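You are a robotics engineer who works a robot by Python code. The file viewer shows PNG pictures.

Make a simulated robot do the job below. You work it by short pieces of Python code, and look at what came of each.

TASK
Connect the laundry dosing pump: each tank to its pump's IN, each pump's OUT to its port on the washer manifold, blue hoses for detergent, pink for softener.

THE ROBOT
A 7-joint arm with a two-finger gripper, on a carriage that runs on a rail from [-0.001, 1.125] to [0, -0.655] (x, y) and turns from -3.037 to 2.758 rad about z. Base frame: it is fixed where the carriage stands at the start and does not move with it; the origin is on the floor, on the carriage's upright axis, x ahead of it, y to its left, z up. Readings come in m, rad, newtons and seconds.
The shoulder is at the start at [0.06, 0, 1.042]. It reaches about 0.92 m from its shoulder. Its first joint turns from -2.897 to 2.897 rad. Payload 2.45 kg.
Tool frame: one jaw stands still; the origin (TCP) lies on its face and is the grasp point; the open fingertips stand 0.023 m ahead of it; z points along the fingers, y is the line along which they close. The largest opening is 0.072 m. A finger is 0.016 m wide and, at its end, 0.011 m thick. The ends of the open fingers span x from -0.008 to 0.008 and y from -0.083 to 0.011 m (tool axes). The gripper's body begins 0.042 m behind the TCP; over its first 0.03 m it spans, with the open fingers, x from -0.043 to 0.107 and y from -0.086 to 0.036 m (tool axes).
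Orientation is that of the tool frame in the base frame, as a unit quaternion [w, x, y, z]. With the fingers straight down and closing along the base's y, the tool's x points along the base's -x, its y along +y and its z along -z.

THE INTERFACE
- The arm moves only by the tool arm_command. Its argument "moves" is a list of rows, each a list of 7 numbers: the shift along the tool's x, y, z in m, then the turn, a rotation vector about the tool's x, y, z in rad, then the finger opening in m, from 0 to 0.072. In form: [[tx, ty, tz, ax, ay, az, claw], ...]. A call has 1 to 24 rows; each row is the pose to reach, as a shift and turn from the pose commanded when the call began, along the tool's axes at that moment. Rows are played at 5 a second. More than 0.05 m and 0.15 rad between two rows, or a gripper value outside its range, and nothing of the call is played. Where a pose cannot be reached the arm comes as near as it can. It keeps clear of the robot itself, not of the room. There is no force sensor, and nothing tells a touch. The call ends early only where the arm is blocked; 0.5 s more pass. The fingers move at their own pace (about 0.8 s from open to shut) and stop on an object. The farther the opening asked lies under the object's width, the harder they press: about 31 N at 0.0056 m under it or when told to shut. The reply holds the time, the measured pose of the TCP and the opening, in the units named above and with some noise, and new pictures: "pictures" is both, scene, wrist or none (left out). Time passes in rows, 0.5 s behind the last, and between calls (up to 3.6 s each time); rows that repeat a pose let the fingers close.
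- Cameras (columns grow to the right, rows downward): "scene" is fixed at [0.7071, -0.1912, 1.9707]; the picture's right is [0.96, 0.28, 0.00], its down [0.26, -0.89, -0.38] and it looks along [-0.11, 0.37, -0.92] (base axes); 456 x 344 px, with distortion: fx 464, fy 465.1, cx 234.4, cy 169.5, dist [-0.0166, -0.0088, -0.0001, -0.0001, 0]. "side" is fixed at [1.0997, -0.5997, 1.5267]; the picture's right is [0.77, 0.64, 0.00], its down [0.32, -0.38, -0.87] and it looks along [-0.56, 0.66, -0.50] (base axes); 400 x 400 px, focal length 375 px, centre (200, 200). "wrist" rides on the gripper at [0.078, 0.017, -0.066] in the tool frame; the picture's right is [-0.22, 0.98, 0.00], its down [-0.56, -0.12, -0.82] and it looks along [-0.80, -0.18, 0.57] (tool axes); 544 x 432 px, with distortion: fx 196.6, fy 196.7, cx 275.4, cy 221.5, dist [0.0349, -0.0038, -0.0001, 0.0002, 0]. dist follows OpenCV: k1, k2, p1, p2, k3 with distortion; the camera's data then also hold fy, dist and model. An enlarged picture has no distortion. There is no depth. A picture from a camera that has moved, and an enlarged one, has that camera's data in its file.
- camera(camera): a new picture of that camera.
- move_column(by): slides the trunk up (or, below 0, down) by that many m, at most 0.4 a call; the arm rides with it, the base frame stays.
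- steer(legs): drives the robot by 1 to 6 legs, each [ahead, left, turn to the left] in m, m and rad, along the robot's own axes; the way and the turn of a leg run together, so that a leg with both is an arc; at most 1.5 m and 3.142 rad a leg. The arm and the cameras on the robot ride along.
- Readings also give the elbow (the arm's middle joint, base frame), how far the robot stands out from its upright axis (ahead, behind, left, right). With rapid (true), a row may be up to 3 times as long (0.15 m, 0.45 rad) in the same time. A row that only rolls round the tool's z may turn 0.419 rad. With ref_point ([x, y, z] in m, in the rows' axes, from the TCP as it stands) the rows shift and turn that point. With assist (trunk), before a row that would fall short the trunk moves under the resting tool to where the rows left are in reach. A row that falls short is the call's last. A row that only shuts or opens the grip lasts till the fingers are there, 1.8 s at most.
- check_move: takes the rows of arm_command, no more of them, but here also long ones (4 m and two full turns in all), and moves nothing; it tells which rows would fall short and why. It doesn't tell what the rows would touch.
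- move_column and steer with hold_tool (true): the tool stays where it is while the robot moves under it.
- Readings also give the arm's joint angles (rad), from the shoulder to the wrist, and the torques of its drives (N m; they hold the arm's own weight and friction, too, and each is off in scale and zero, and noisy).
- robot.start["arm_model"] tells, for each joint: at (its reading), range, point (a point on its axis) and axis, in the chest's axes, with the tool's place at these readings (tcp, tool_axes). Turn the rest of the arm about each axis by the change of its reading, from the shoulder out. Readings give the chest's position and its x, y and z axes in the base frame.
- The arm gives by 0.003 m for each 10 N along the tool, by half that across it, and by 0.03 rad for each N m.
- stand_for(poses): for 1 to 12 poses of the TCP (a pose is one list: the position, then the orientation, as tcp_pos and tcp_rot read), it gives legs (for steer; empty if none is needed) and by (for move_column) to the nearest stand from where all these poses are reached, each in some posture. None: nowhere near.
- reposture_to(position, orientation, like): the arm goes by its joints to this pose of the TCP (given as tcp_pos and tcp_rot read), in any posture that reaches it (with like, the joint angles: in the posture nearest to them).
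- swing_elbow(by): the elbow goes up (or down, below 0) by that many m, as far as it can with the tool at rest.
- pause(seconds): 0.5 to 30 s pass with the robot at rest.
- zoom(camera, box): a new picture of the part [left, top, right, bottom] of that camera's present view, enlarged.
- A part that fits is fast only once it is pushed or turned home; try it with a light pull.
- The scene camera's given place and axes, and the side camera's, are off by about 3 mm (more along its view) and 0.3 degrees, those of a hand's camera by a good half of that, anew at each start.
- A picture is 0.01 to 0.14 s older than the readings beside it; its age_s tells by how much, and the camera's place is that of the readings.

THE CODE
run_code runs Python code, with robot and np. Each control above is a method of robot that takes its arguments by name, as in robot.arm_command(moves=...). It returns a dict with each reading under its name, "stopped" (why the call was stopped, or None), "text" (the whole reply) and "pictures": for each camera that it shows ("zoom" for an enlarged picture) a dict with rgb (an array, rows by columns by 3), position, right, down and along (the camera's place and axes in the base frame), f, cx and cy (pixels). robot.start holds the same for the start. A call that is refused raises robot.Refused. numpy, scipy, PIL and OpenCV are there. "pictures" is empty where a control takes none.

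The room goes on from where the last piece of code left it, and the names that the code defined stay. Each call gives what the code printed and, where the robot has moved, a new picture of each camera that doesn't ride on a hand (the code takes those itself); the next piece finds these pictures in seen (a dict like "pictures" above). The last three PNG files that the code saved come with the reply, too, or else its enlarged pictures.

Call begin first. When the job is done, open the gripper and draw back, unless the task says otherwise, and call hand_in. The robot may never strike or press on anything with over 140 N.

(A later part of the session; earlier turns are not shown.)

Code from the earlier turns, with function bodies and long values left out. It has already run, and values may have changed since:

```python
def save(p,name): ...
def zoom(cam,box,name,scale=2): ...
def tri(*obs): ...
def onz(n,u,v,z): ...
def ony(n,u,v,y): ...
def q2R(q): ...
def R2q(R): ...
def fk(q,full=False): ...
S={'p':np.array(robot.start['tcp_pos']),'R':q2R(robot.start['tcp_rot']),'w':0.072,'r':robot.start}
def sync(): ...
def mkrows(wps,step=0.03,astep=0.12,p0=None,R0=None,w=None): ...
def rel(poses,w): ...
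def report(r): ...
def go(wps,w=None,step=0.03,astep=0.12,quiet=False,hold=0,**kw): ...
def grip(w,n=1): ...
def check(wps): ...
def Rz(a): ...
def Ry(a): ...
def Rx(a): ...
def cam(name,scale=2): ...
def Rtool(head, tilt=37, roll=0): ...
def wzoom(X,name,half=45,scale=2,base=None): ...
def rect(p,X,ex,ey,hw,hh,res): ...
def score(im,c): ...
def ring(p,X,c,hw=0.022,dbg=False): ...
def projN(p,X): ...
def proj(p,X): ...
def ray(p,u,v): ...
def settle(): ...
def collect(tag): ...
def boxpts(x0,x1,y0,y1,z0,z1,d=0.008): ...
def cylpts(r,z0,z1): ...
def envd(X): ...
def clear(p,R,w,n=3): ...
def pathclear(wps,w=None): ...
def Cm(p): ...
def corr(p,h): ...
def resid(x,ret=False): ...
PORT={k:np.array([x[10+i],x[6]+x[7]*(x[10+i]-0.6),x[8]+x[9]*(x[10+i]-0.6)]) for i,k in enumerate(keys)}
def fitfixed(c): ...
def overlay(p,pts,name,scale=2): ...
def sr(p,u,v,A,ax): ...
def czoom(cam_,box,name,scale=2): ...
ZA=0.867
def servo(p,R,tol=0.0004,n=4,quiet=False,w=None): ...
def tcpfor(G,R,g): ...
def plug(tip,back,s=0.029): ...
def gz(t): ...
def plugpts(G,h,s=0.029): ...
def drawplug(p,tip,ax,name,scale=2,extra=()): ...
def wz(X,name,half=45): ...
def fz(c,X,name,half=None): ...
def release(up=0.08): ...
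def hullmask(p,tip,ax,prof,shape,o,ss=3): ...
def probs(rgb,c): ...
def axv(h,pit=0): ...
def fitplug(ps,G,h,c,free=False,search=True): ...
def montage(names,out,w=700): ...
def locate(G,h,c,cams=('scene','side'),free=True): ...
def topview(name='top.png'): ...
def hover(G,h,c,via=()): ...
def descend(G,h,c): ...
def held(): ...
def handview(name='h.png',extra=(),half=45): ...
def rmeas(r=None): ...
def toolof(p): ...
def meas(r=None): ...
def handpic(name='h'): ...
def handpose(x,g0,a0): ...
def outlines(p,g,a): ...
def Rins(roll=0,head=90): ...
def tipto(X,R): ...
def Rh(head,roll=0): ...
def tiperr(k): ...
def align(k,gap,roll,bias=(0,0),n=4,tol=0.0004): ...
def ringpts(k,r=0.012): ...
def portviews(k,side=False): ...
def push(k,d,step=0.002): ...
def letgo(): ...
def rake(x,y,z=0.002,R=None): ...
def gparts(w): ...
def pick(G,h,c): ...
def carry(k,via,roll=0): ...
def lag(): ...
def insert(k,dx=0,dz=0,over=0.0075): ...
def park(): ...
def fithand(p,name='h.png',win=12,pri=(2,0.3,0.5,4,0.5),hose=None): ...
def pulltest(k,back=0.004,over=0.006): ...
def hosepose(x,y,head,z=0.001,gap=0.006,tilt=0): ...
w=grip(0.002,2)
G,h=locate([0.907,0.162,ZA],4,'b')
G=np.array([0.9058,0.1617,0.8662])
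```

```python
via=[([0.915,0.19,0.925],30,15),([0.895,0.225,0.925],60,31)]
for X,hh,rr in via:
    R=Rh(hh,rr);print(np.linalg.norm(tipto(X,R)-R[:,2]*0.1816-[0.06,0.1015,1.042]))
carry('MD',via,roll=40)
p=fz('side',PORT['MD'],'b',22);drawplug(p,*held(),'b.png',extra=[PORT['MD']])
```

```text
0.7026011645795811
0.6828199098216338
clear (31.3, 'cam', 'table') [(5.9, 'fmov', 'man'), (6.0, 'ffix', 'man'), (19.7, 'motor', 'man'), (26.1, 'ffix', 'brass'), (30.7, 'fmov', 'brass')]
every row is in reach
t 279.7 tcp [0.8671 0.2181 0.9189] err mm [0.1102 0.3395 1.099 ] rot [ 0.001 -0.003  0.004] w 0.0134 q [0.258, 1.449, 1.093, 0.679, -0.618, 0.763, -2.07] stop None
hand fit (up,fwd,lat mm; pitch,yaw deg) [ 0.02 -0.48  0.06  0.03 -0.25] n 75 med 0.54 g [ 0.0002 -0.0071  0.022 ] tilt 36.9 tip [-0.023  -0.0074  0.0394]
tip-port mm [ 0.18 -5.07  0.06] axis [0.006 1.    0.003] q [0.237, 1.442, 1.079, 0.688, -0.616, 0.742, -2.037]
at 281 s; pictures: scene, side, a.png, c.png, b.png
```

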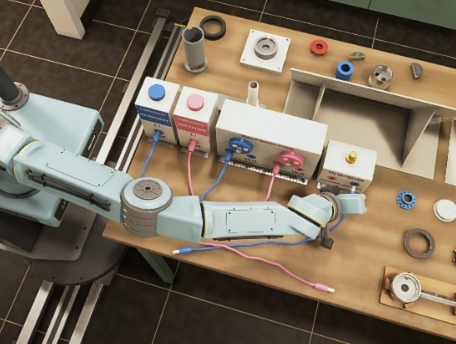

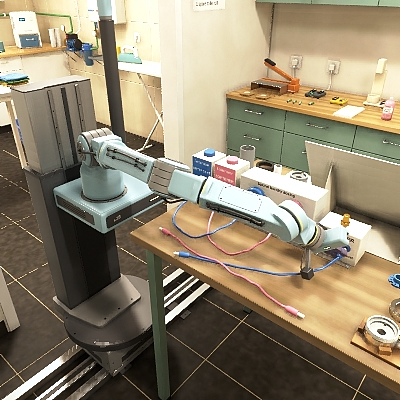

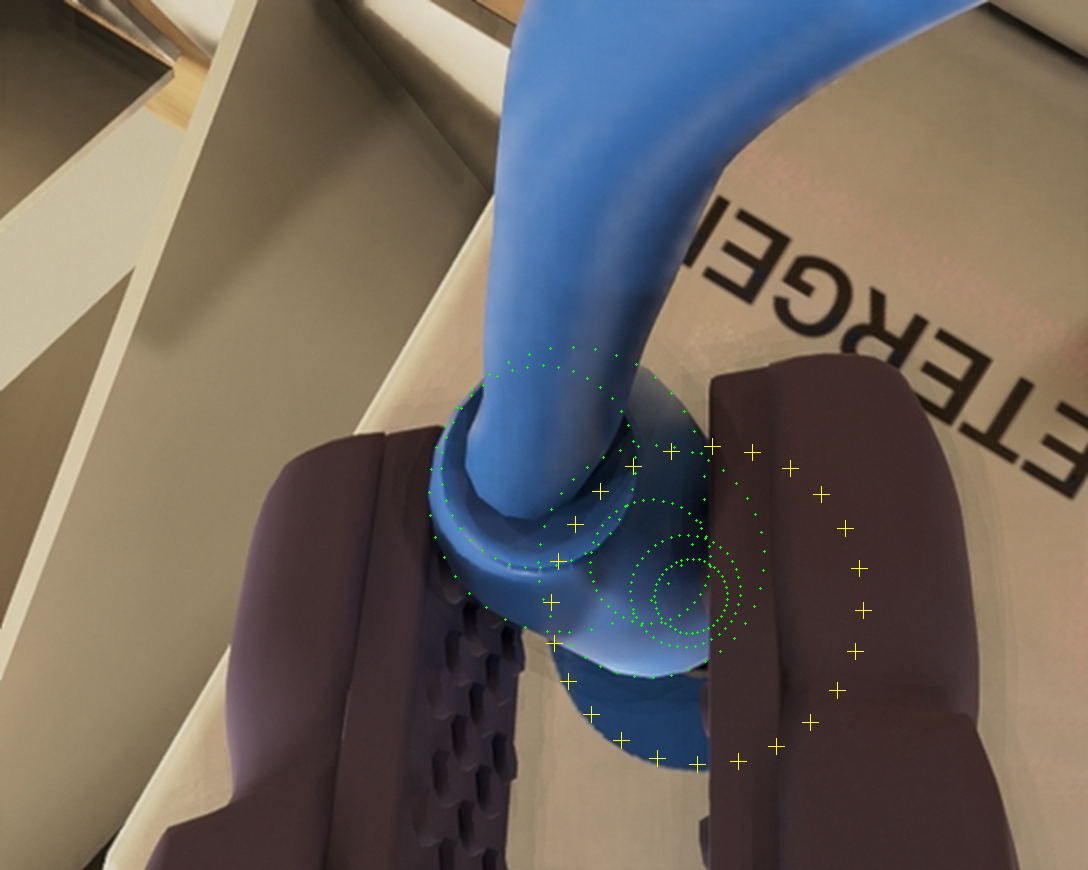

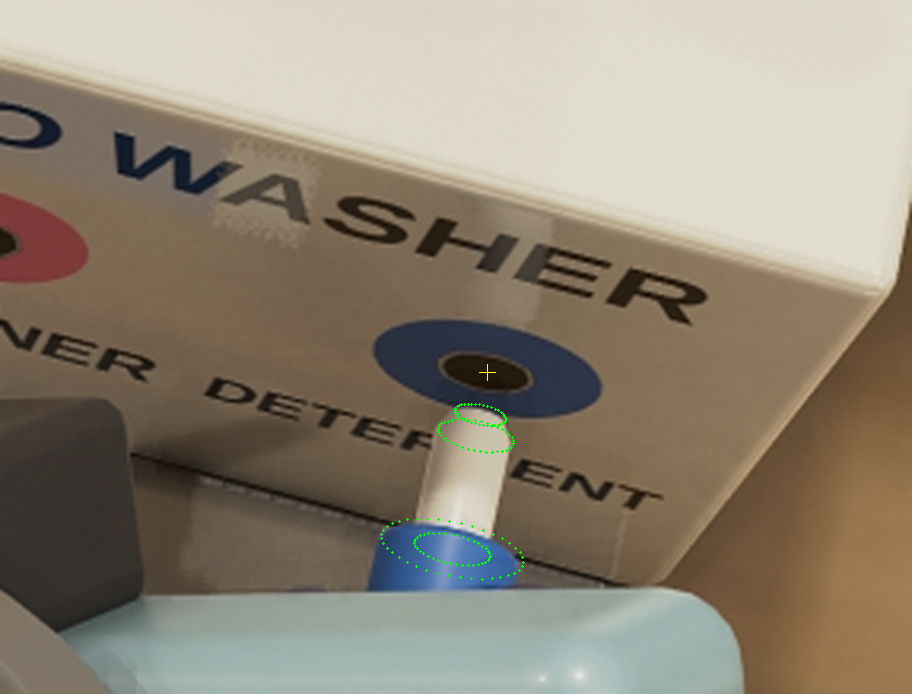

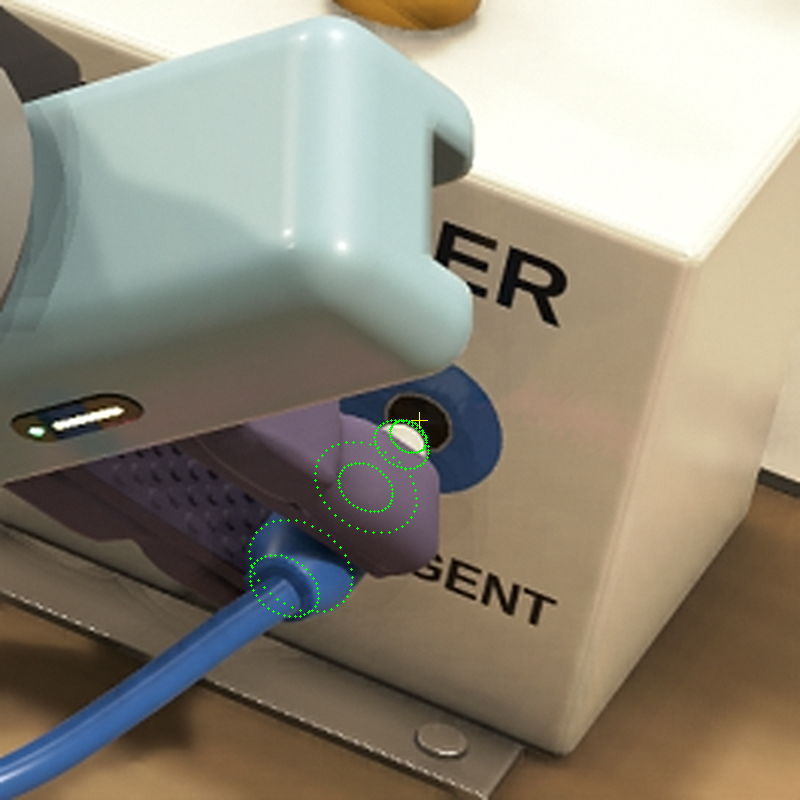

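```python
if insert('MD',dx=0,dz=0.4,over=0.009):
    pulltest('MD',back=0.005,over=0.007);p=fz('side',PORT['MD'],'b',22)
```

```text
push 0.0061 tip-port [0.3 0.8 1.1] lag [-1.2  0.7  0.2] ax [0.005 1.    0.004] tq [1.72, -30.76, 6.32, -3.59, 0.42, -0.71, -0.05] w 0.0134
push 0.004 tip-port [-0.4  4.1 -0. ] lag [-0.6  1.4  0.9] ax [ 0.     1.    -0.003] tq [-0.67, -31.57, 8.15, -3.48, 0.75, -0.57, -0.07] w 0.0134
push 0.004 tip-port [-0.1  7.8  0.8] lag [-1.   1.7  0.1] ax [-0.002  1.    -0.004] tq [-1.4, -32.29, 8.01, -3.88, 0.96, -0.73, -0.03] w 0.0134
push 0.004 tip-port [ 0.1 10.1  0.7] lag [-1.   3.4  0.2] ax [ 0.     1.    -0.002] tq [-3.64, -31.97, 8.37, -2.19, 1.06, -0.73, -0.01] w 0.0134
push 0.004 tip-port [-0.2 11.3  1. ] lag [-0.5  6.1 -0.2] ax [ 0.005  1.    -0.005] tq [-7.46, -32.2, 9.5, -0.87, 1.41, -0.52, -0.06] w 0.0134
push 0.003 tip-port [ 0.5 17.7  1.2] lag [-1.3  2.7 -0.4] ax [ 0.004  1.    -0.004] tq [-5.01, -32.06, 9.52, -1.71, 1.35, -0.66, -0.09] w 0.0134
push 0.005 tip-port [ 0.1 17.6  0.1] lag [-0.9  7.8  0.6] ax [ 0.004  1.    -0.005] tq [-9.62, -33.1, 10.45, -0.39, 1.69, -0.78, -0.04] w 0.0134
push -0.014 tip-port [-1.2 15.8  0.5] lag [ 0.  -4.1  0.7] ax [-0.004  1.     0.005] tq [5.76, -29.51, 4.92, -5.07, -0.06, -0.25, -0.17] w 0.0134
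push 0.012 tip-port [-0.  17.   0.6] lag [-0.8  6.5  0.2] ax [ 0.004  1.    -0.003] tq [-6.68, -32.38, 9.56, -1.41, 1.36, -0.93, -0.02] w 0.0134
push -0.0065 tip-port [-0.2 16.1  1.6] lag [-0.7  0.9 -0.7] ax [ 0.002  1.    -0.   ] tq [-0.76, -28.98, 6.72, -3.16, 0.53, -0.34, -0.16] w 0.0134
at 293 s; pictures: scene, side, pull.png, b.png
```

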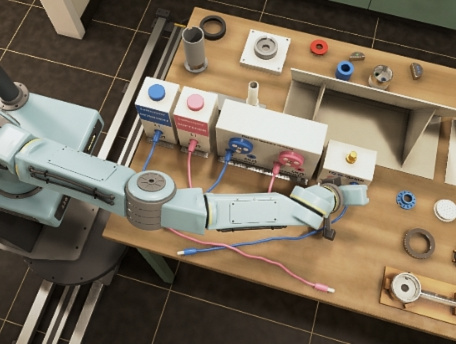

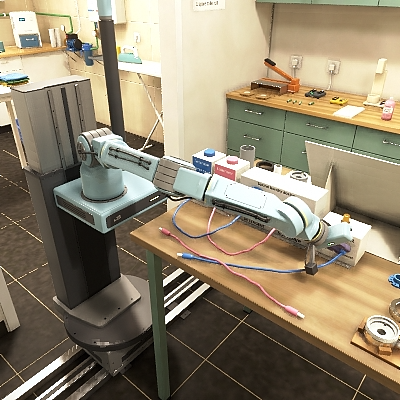

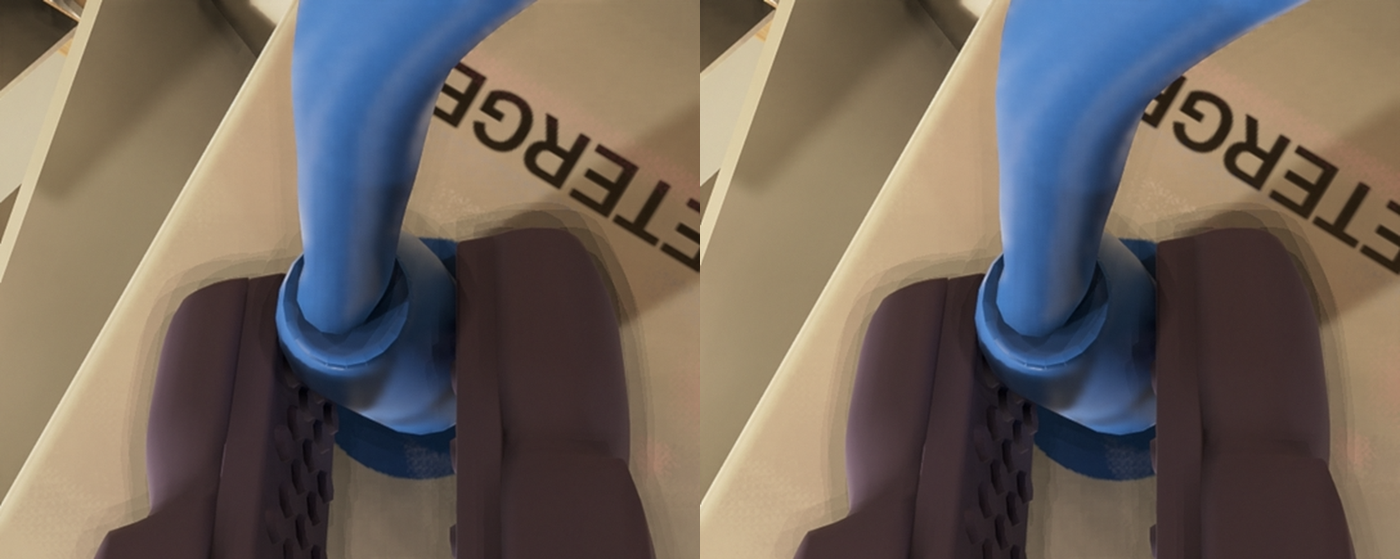

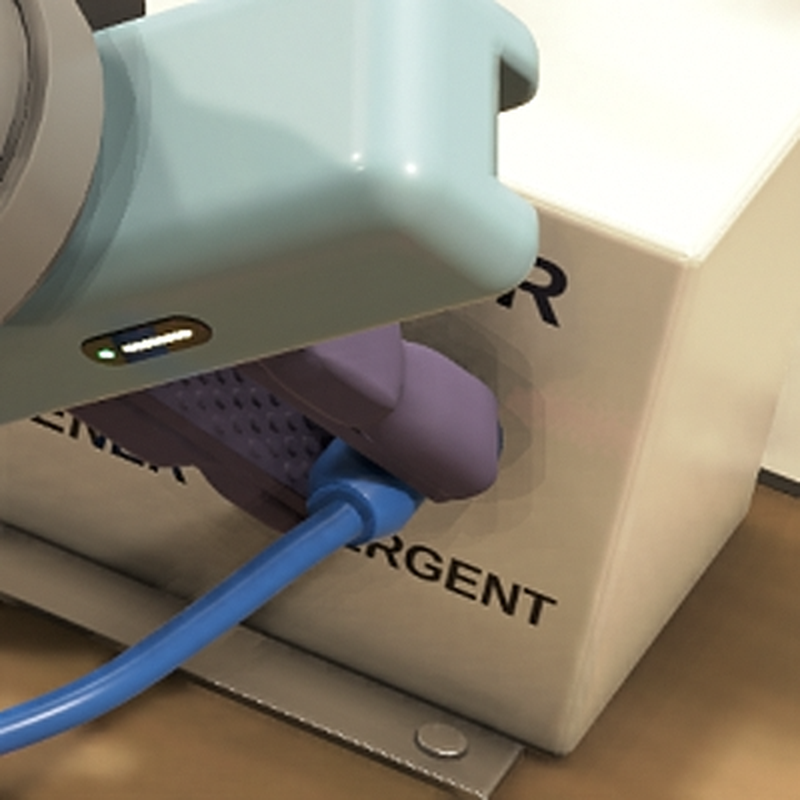

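```python
letgo()
wps=[([0.76,0.13,1.03],Rtool(90,30,20))];print(pathclear(wps));go(wps)
park();topview();czoom('side',[150,190,370,340],'b');
```

```text
width 0.0257 None
t 296.4 tcp [0.8469 0.2057 0.9823] err mm [-0.8355 -1.5066 -2.4782] rot [0.001 0.001 0.   ] w 0.0257 q [0.347, 1.311, 1.105, 0.864, -0.648, 0.749, -1.951] stop None
(64.6, 'ffix', 'man')
t 297.8 tcp [0.7599 0.1297 1.0315] err mm [-0.1 -0.3  1.5] rot [ 0.     0.003 -0.006] w 0.0257 q [0.506, 1.056, 0.977, 1.107, -0.635, 1.061, -1.805] stop None
(120.4, 'ffix', 'rp')
t 300.6 tcp [0.3626 0.0007 1.1007] err mm [2.6 0.7 0.7] rot [-0.003 -0.003 -0.003] w 0.0257 q [1.379, -0.007, 1.051, 2.222, -0.283, 1.075, -2.192] stop None
at 301 s; pictures: scene, side, top.png, b.png
```

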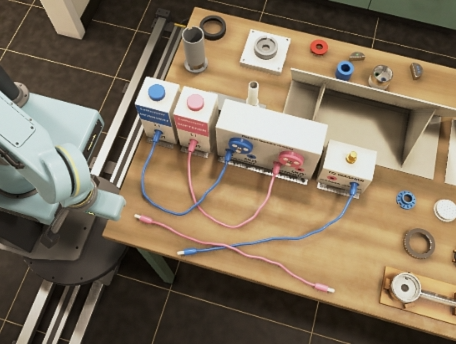

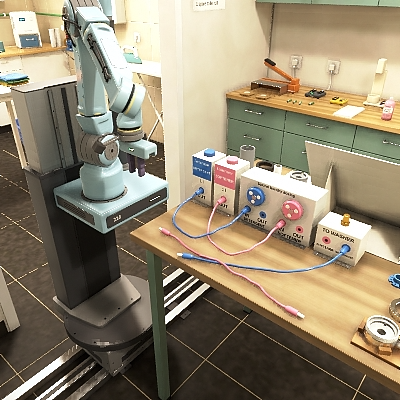

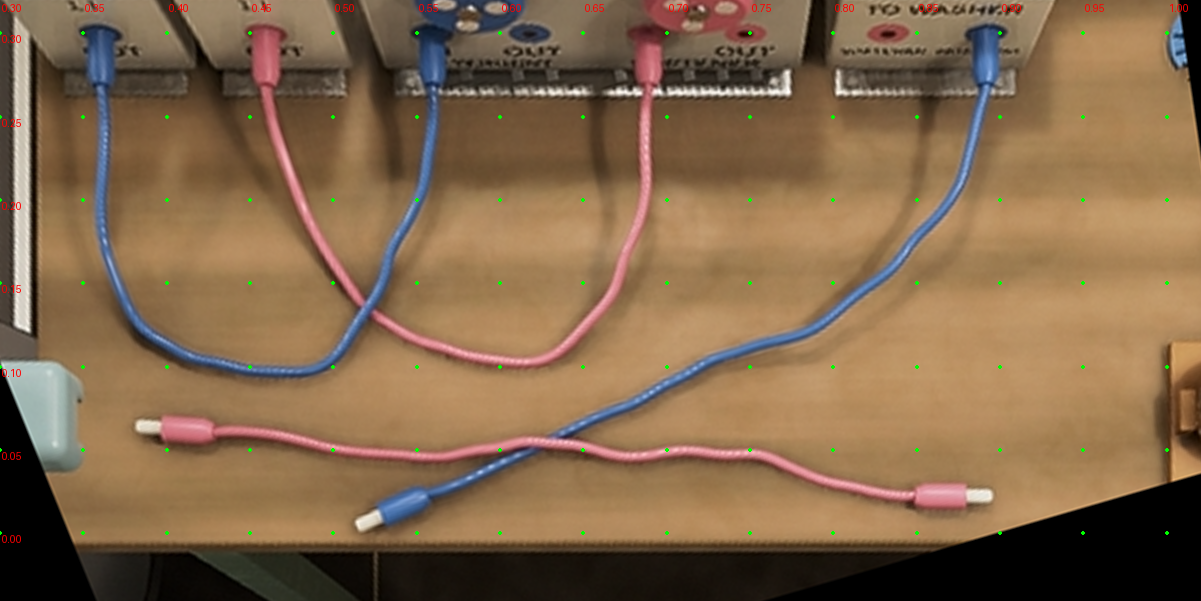

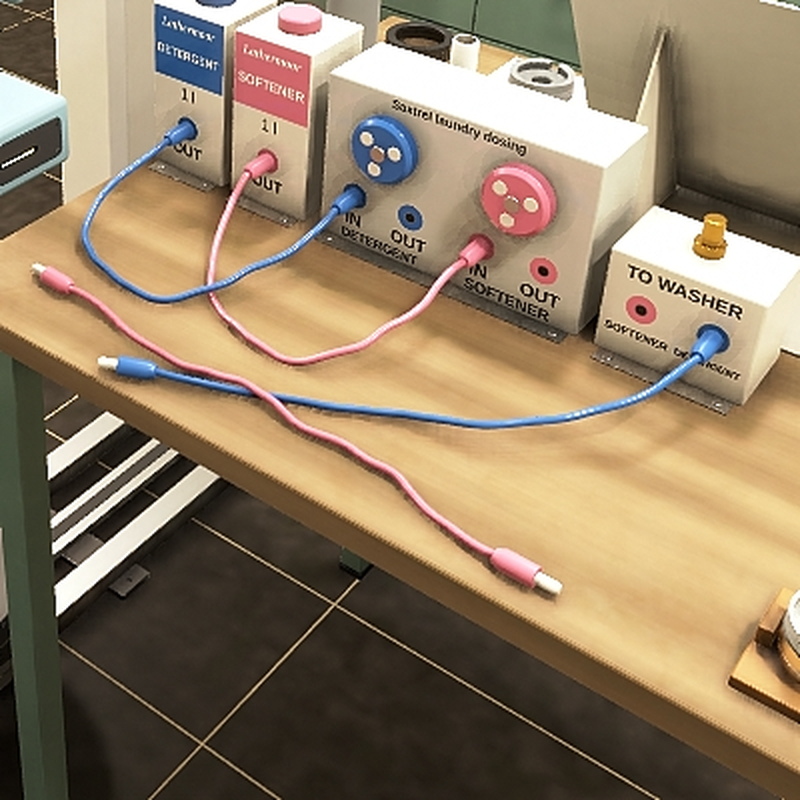

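```python
G,h=locate([0.866,0.023,ZA],0,'p')
o=hover(G,h,'p',via=[([0.55,0.0,1.05],Rtool(70,20)),([0.75,0.02,1.0],Rtool(30,35))]);print(S['r']['elbow'])
```

```text
plug [0.865  0.0227 0.8657] head 0.2 pitch 0.2 score 544
clear (15.2, 'ffix', 'table') [(9.2, 'cam', 'table'), (41.9, 'body', 'table'), (62.7, 'flange', 'table')]
every row is in reach
t 305.3 tcp [0.8527 0.0316 0.914 ] err mm [ 1.3775 -1.041   1.3517] rot [-0.004 -0.     0.002] w 0.0285 q [0.157, 1.124, 0.129, 0.972, -0.185, 0.433, -0.199] stop None
plug [0.8614 0.0247 0.867 ] head -0.0 pitch 0 score 415
[0.4375, 0.0461, 1.1831]
at 306 s; pictures: scene, side, loc.png, a.png
```

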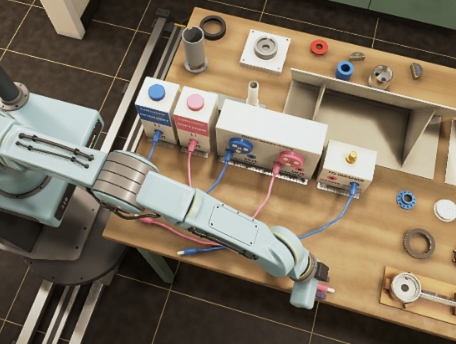

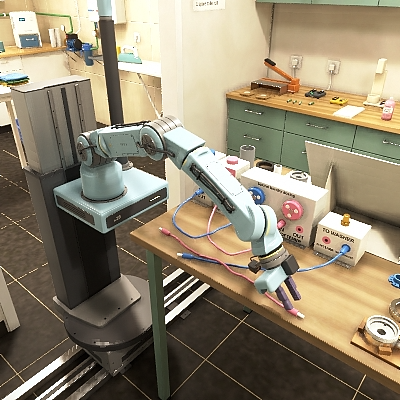

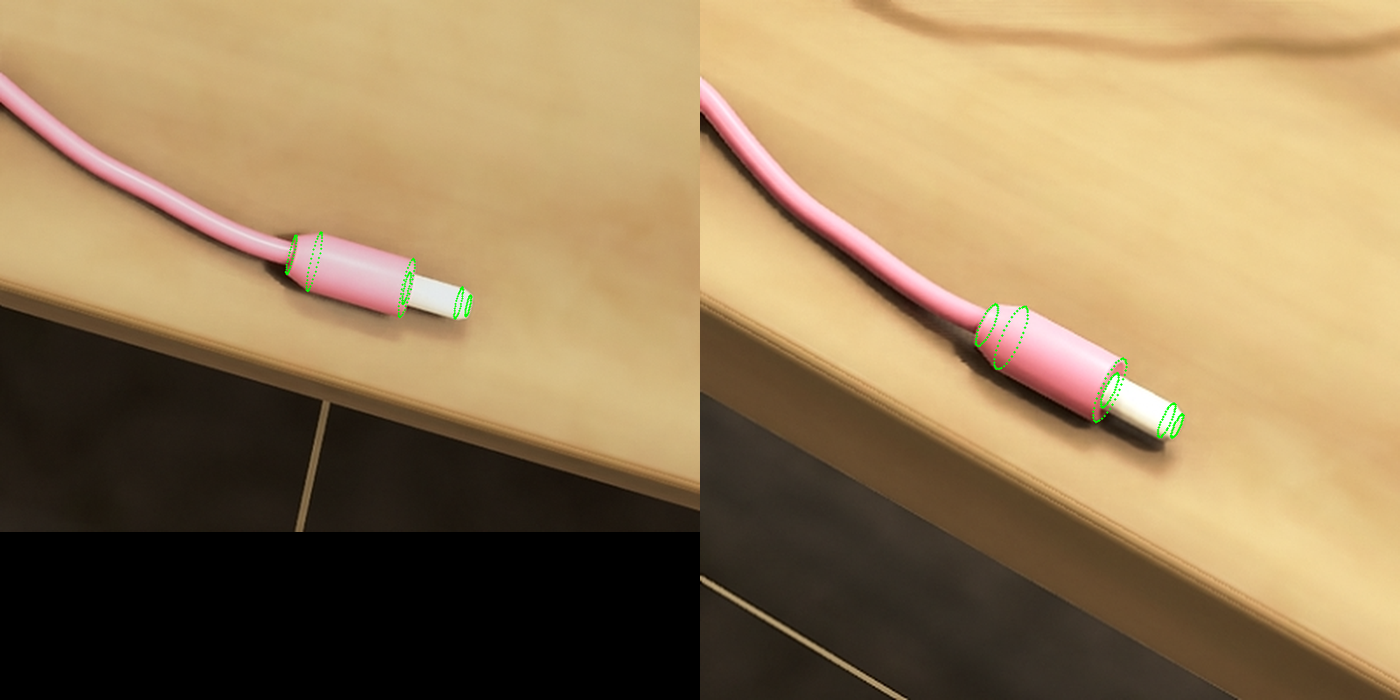

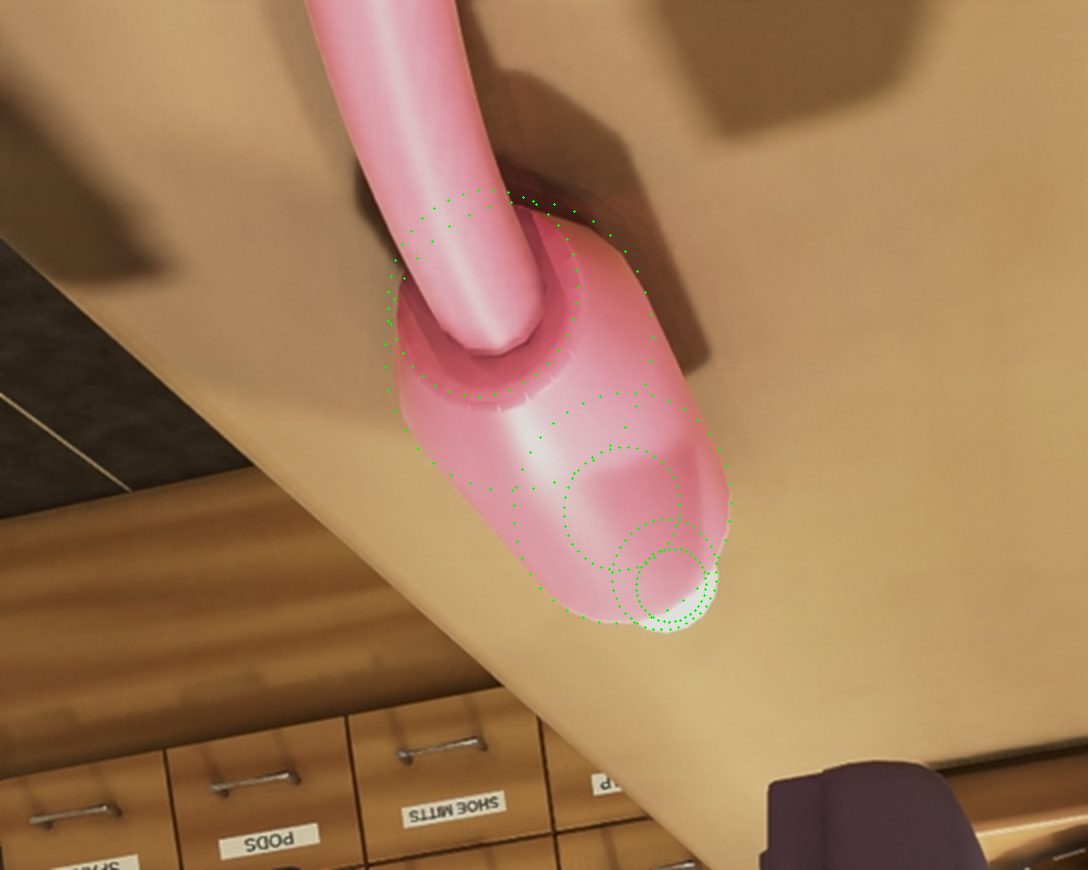

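```python
G=np.array([0.8647,0.0235,0.8658]);S['hose']=-105
if pick(G,h,'p'):
    import shutil;shutil.copy('a.png','a0.png');S['hose']=-85
    carry('MS',[([0.885,0.06,0.945],10,0),([0.865,0.15,0.945],45,10),([0.835,0.235,0.93],80,20)],roll=20)
```

```text
t 308.3 tcp [0.8494 0.0307 0.8831] err mm [ 0.5664 -0.1388  0.1651] rot [ 0.001 -0.001 -0.004] w 0.0278 q [0.164, 1.159, 0.134, 0.998, -0.166, 0.358, -0.176] stop None
at [-1.2841 -2.5916  0.473 ]
width 0.0136 None
in hand [-0.0008 -0.007   0.0229] 39.17429963364675
t 311.0 tcp [0.8498 0.0294 0.9281] err mm [ 0.9664 -1.4388  0.1651] rot [-0.002 -0.002 -0.003] w 0.0136 q [0.164, 1.091, 0.134, 1.002, -0.176, 0.433, -0.195] stop None
hand fit (up,fwd,lat mm; pitch,yaw deg) [ 1.13 -0.22  0.15  0.78  0.68] n 77 med 0.74 g [-0.0013 -0.0069  0.0218] tilt 38.4 tip [-0.024  -0.0065  0.0398]
clear (37.0, 'ffix', 'table') [(6.5, 'ffix', 'man'), (6.8, 'fmov', 'man'), (21.9, 'motor', 'pump'), (27.0, 'fmov', 'brass'), (29.0, 'ffix', 'pump')]
every row is in reach
t 318.0 tcp [0.8158 0.2148 0.9214] err mm [ 0.3261 -1.9738 -0.4307] rot [ 0.    -0.    -0.001] w 0.0136 q [0.272, 1.342, 0.934, 0.775, -0.529, 1.033, -1.939] stop None
hand fit (up,fwd,lat mm; pitch,yaw deg) [-0.08 -0.14 -0.01 -0.43 -0.36] n 76 med 0.53 g [-0.0011 -0.0069  0.0218] tilt 38.8 tip [-0.0237 -0.0067  0.04  ]
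tip-port mm [-1.76 -3.71  0.85] axis [ 0.002  1.    -0.004] q [0.25, 1.337, 0.929, 0.778, -0.525, 1.021, -1.922]
at 322 s; pictures: scene, side, a0.png, a.png, c.png
```

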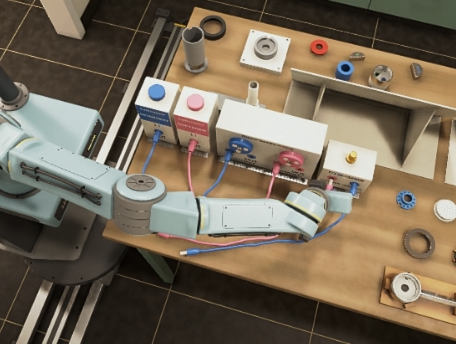

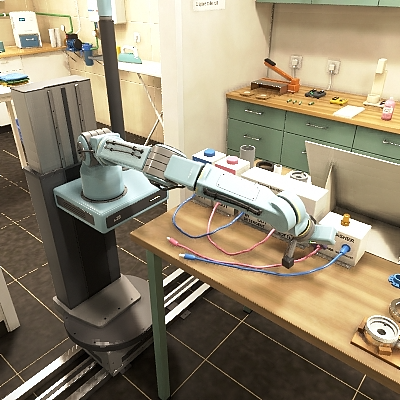

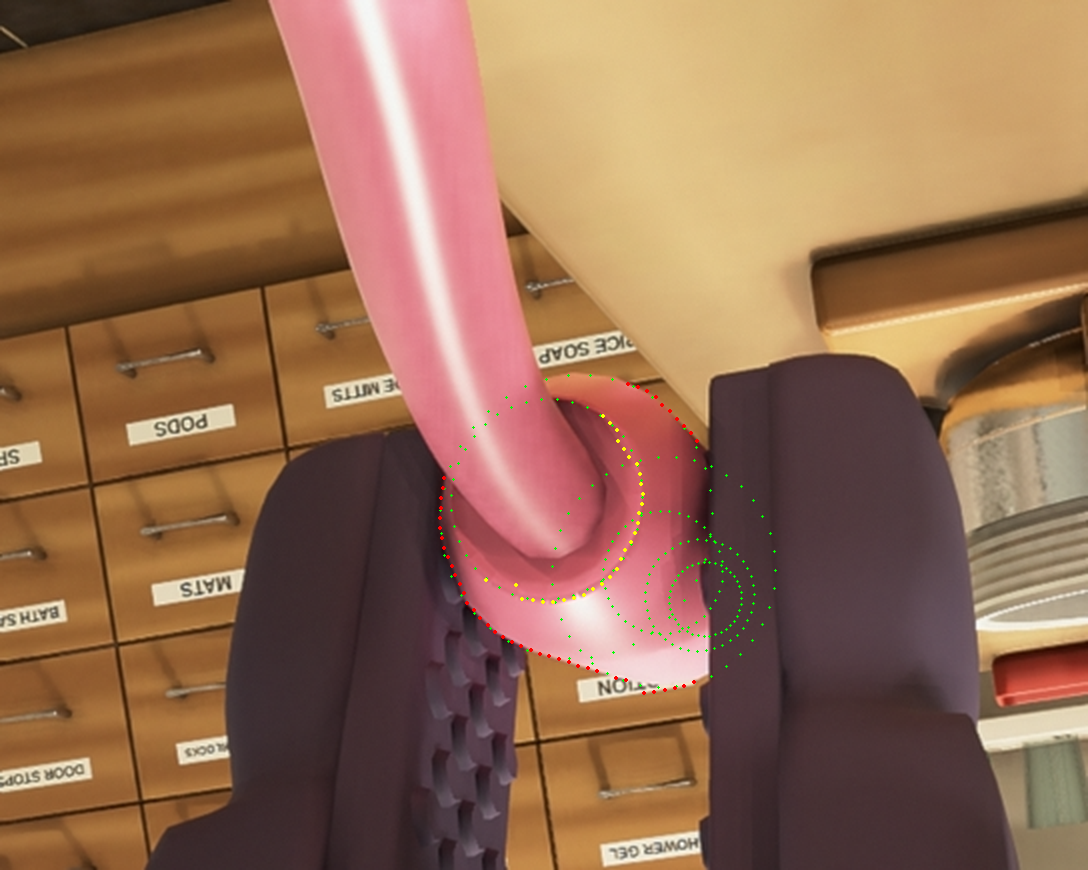

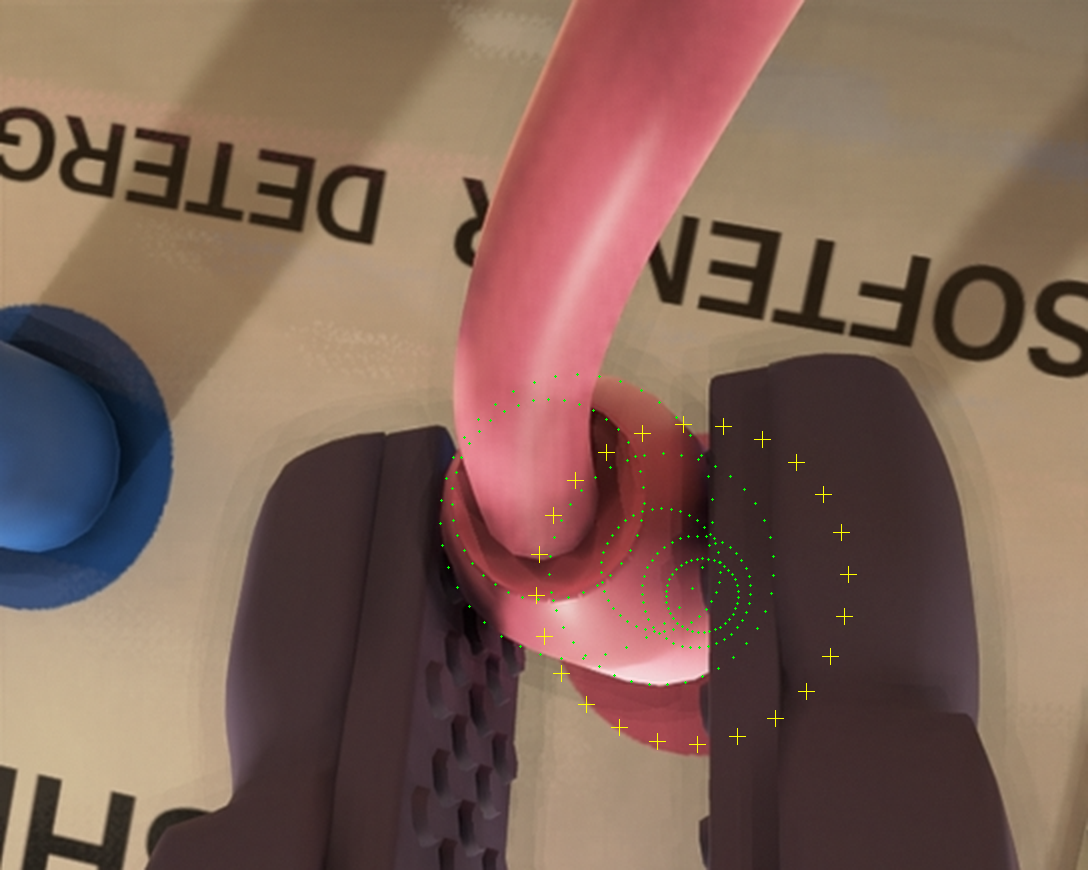

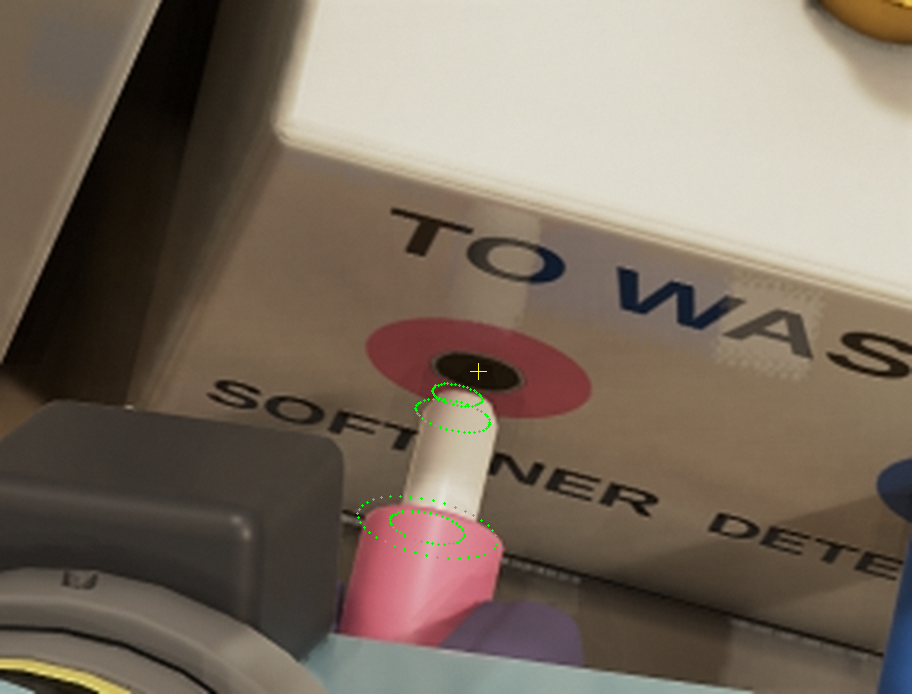

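```python
if insert('MS',dx=0.8,dz=0.1,over=0.0095):
    pulltest('MS',back=0.0045,over=0.0075);p=fz('scene',PORT['MS'],'b',22)
```

```text
push 0.0047 tip-port [ 0.7 -0.4 -1. ] lag [-1.3  0.7  1.5] ax [ 0.003  1.    -0.006] tq [1.35, -29.79, 6.61, -4.37, 0.58, -0.48, -0.05] w 0.0136
push 0.004 tip-port [0.2 4.2 0.4] lag [-0.8  0.2  0.1] ax [ 0.003  1.    -0.006] tq [0.87, -29.8, 6.96, -4.62, 0.66, -0.26, -0.08] w 0.0136
push 0.004 tip-port [0.  4.  0.1] lag [-0.7  4.3  0.4] ax [ 0.003  1.    -0.007] tq [-1.9, -30.26, 7.47, -4.04, 0.96, -0.62, -0.01] w 0.0136
push 0.004 tip-port [-0.3  9.1 -1.9] lag [-0.3  3.2  2.3] ax [ 0.002  1.    -0.01 ] tq [-0.58, -30.15, 7.54, -4.54, 0.95, -0.54, -0.02] w 0.0136
push 0.004 tip-port [-1.8 10.3 -0.9] lag [1.1 6.  1.1] ax [ 0.002  1.    -0.011] tq [-3.88, -30.95, 8.59, -4.04, 1.37, -0.75, -0.04] w 0.0136
push 0.003 tip-port [-0.1 12.1 -0.1] lag [-0.4  7.1  0.2] ax [ 0.007  1.    -0.014] tq [-7.42, -31.07, 9.7, -3.18, 1.87, -0.65, -0.01] w 0.0136
push 0.0055 tip-port [-0.3 15.9 -0.1] lag [-0.2  8.8  0.3] ax [ 0.006  1.    -0.014] tq [-8.44, -31.32, 10.77, -2.49, 2.17, -0.61, -0.02] w 0.0136
push -0.014 tip-port [-1.  15.1  0.4] lag [-0.1 -4.1  0.2] ax [-0.005  1.    -0.001] tq [7.49, -30.03, 4.36, -7.21, -0.22, -0.54, 0.0] w 0.0136
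push 0.012 tip-port [ 0.4 14.7  0.6] lag [-1.2  8.2 -0.3] ax [ 0.    1.   -0.01] tq [-4.65, -30.87, 9.24, -3.77, 1.58, -0.81, -0.04] w 0.0136
push -0.007 tip-port [-0.6 16.   0.5] lag [-0.2 -0.1 -0.1] ax [-0.001  1.    -0.006] tq [1.66, -29.31, 6.44, -5.59, 0.55, -0.39, -0.1] w 0.0136
at 332 s; pictures: scene, side, pull.png, b.png
```

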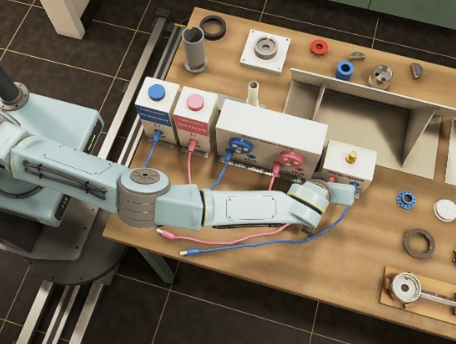

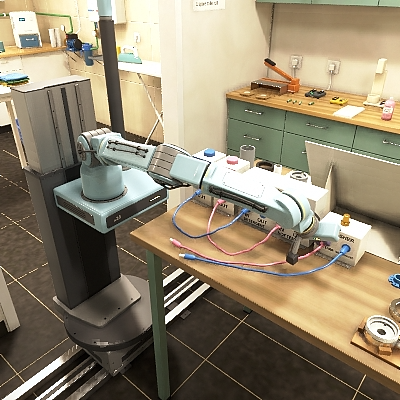

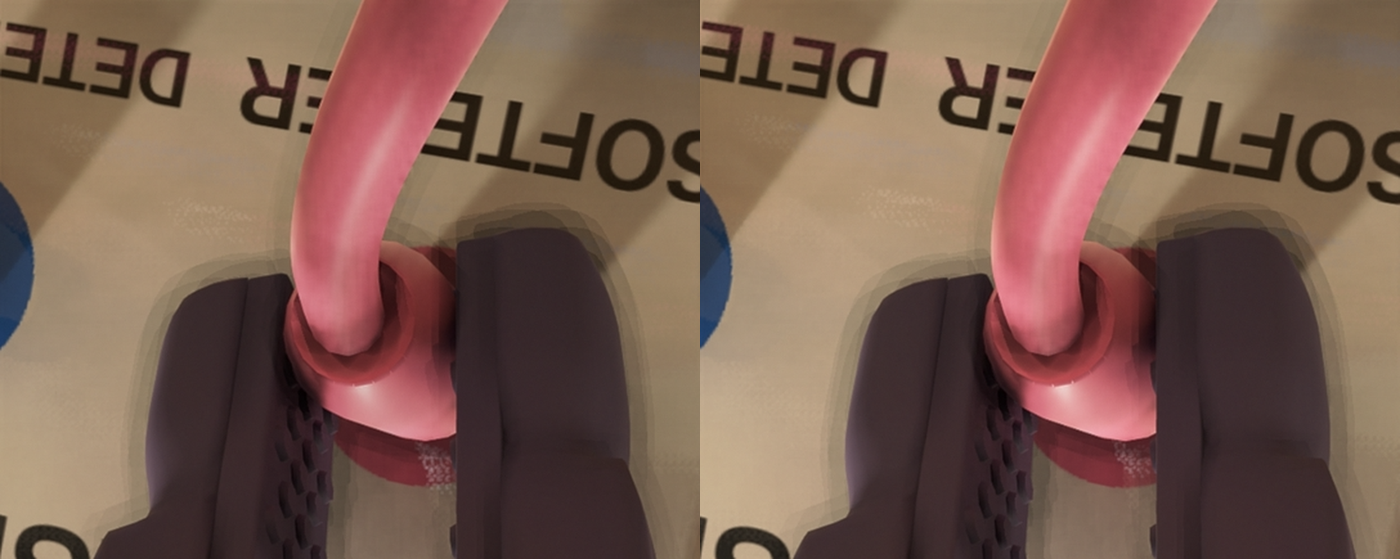

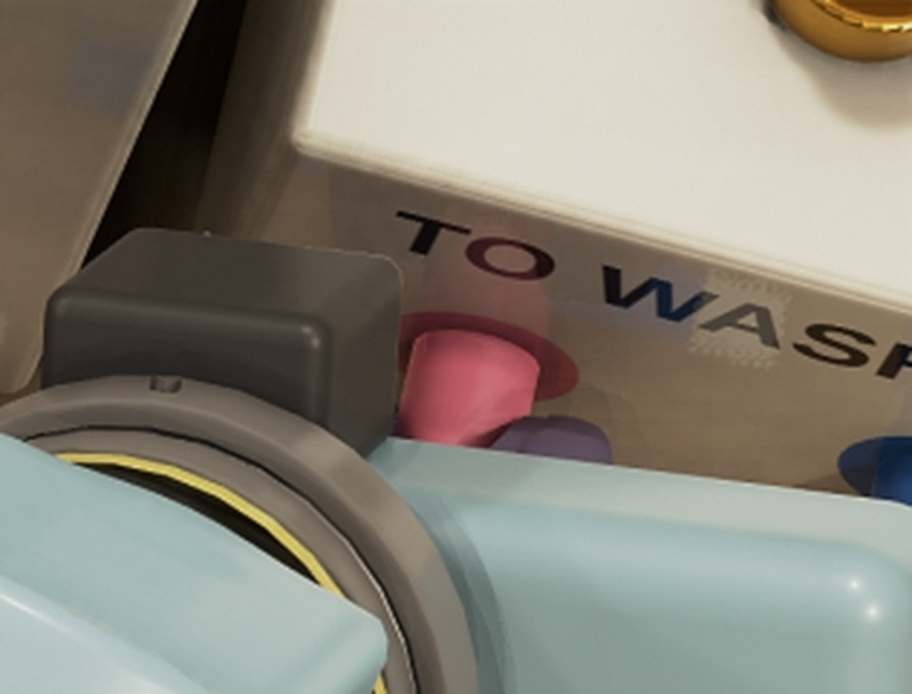

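```python
letgo()
wps=[([0.74,0.13,1.03],Rtool(90,30,10))];print(pathclear(wps));go(wps)
park();topview();czoom('side',[150,190,370,340],'b');
```

```text
width 0.0256 None
t 335.3 tcp [0.8027 0.2021 0.9935] err mm [-0.2474 -1.8453  0.3571] rot [-0.006  0.003  0.004] w 0.0256 q [0.328, 1.241, 0.993, 0.833, -0.585, 1.114, -1.906] stop None
(64.5, 'ffix', 'rp')
t 336.6 tcp [0.7402 0.1289 1.0298] err mm [ 0.2 -1.1 -0.2] rot [-0.002  0.004 -0.002] w 0.0256 q [0.468, 1.044, 0.906, 1.061, -0.614, 1.267, -1.838] stop None
(120.2, 'ffix', 'rp')
t 339.3 tcp [ 0.3576 -0.0013  1.1009] err mm [-2.4 -1.3  0.9] rot [-0.001 -0.004  0.003] w 0.0256 q [1.302, -0.01, 0.963, 2.239, -0.274, 1.059, -2.203] stop None
at 339 s; pictures: scene, side, top.png, b.png
```

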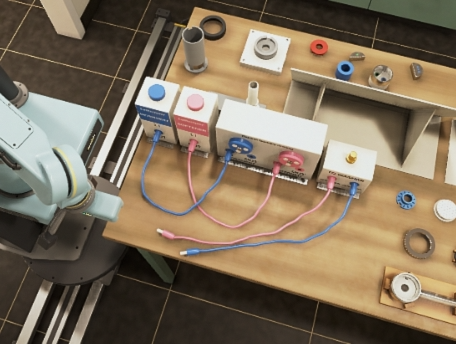

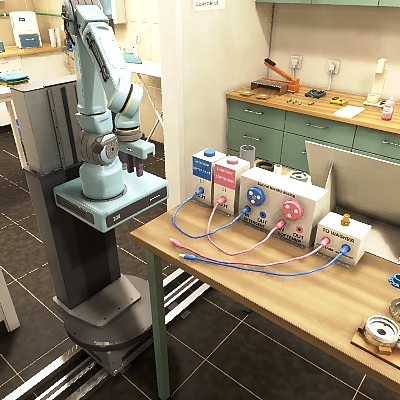

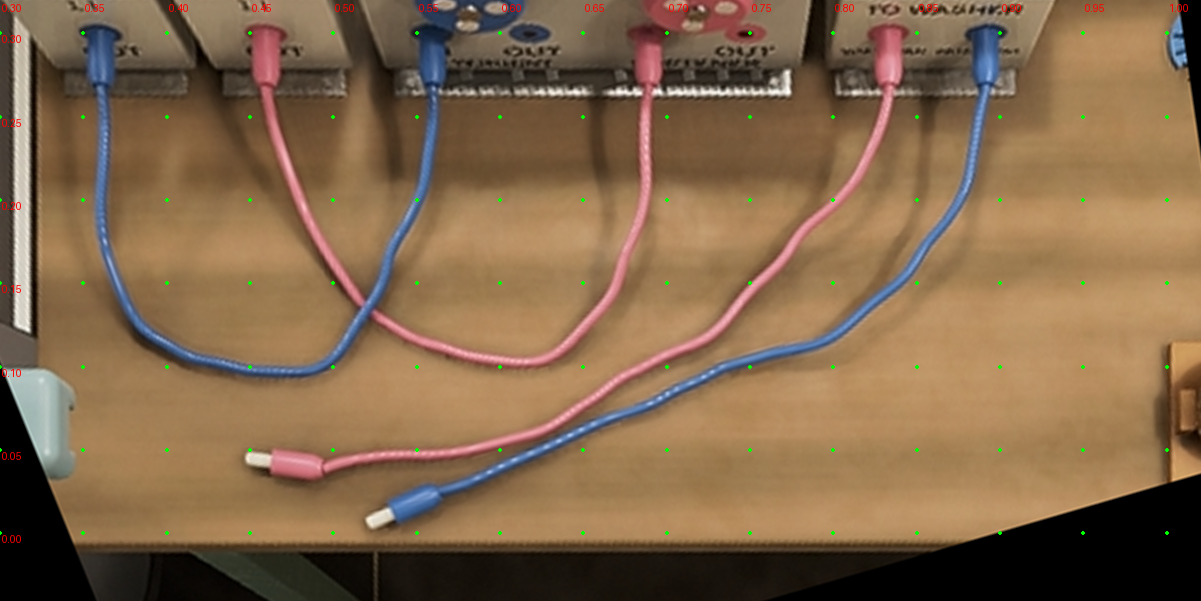

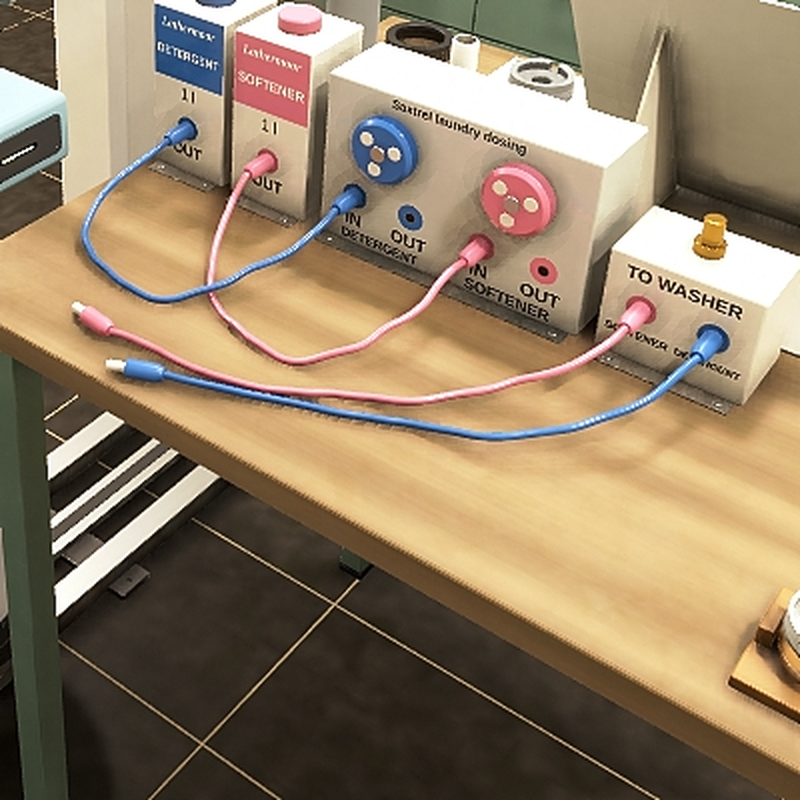

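```python
G,h=locate([0.477,0.041,ZA],172,'p')
o=hover(G,h,'p',via=[([0.45,0.03,1.02],Rtool(120,25))]);print(S['r']['elbow'])
```

```text
plug [0.477  0.0412 0.8667] head 172.1 pitch 0.2 score 512
clear (16.2, 'ffix', 'table') [(10.2, 'cam', 'table'), (42.9, 'body', 'table'), (63.6, 'flange', 'table')]
would fall short: row 2, 3 (row 2: joint 7 at its end (1 is at the shoulder); short by 0.005 m and 0.052 rad; another posture of the arm reaches the last pose; with assist the robot looks for a place from which the rows are in reach)
[0.0959, 0.0906, 1.4522]
at 339 s; pictures: scene, side, loc.png
```

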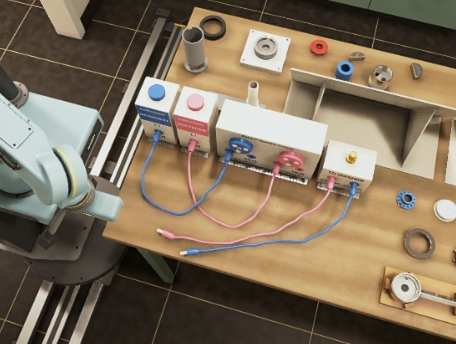

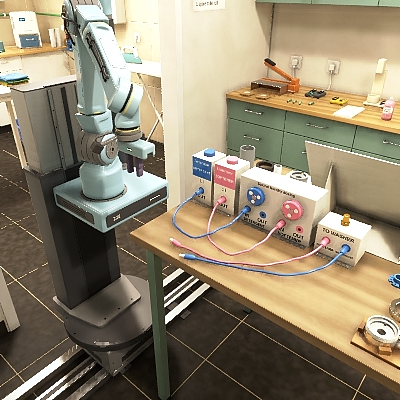

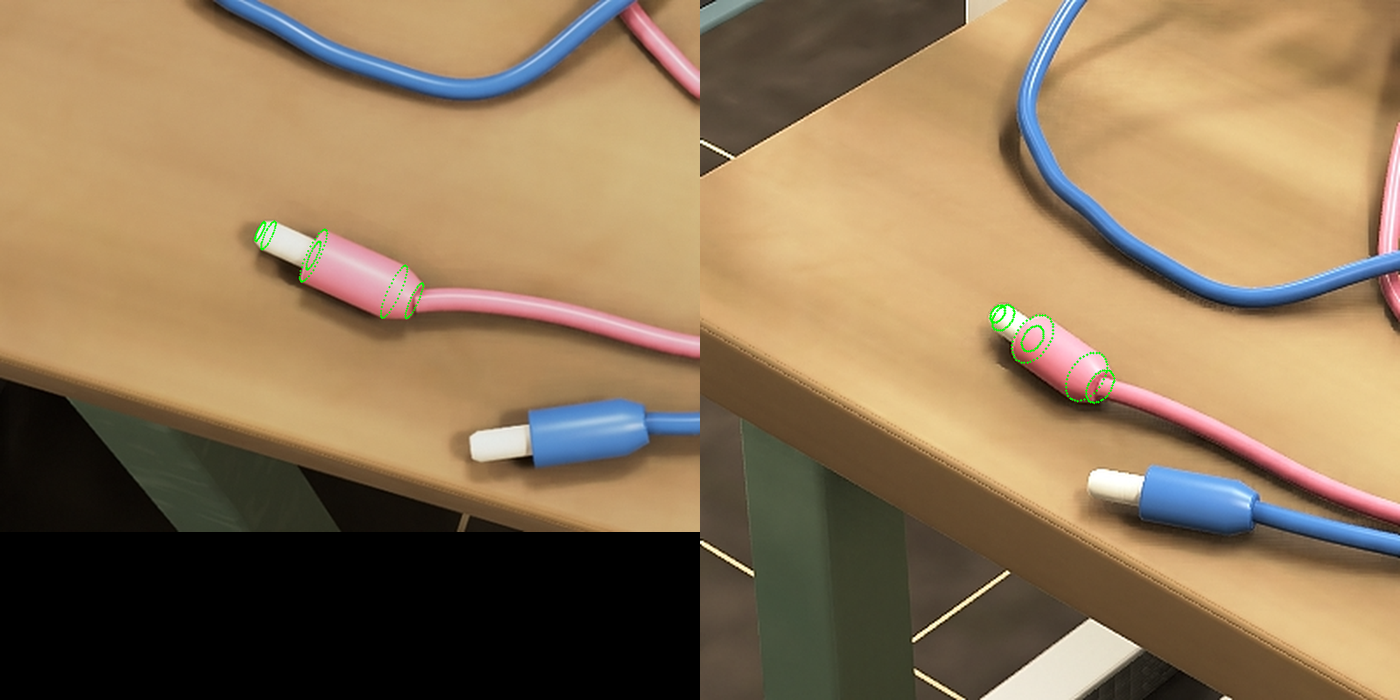

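```python
def slide(dy):
    off=S['p']-meas()[0]
    r=robot.steer(legs=[[0,dy,0]]);S['r']=r;print(r['robot x, y, heading'],r['chest position'],r['stopped']);settle();sync()
slide(-0.15)
o=hover(G,h,'p',via=[([0.45,-0.02,1.02],Rtool(120,25))]);print(S['r']['elbow'])
```

```text
[0.0009, -0.045, -0.001] [0.0001, -0.0471, 1.0456] None
clear (16.2, 'ffix', 'table') [(10.2, 'cam', 'table'), (42.9, 'body', 'table'), (63.6, 'flange', 'table')]
every row is in reach
t 345.6 tcp [0.4906 0.0317 0.9145] err mm [1.4106 2.2901 0.8743] rot [ 0.001 -0.002  0.003] w 0.0279 q [0.438, 1.051, 0.915, 1.681, -0.935, 1.663, -2.866] stop None
plug [0.4805 0.0403 0.867 ] head 172.2 pitch 0 score 386
[0.4023, -0.1733, 1.2281]
at 346 s; pictures: scene, side, a.png
```

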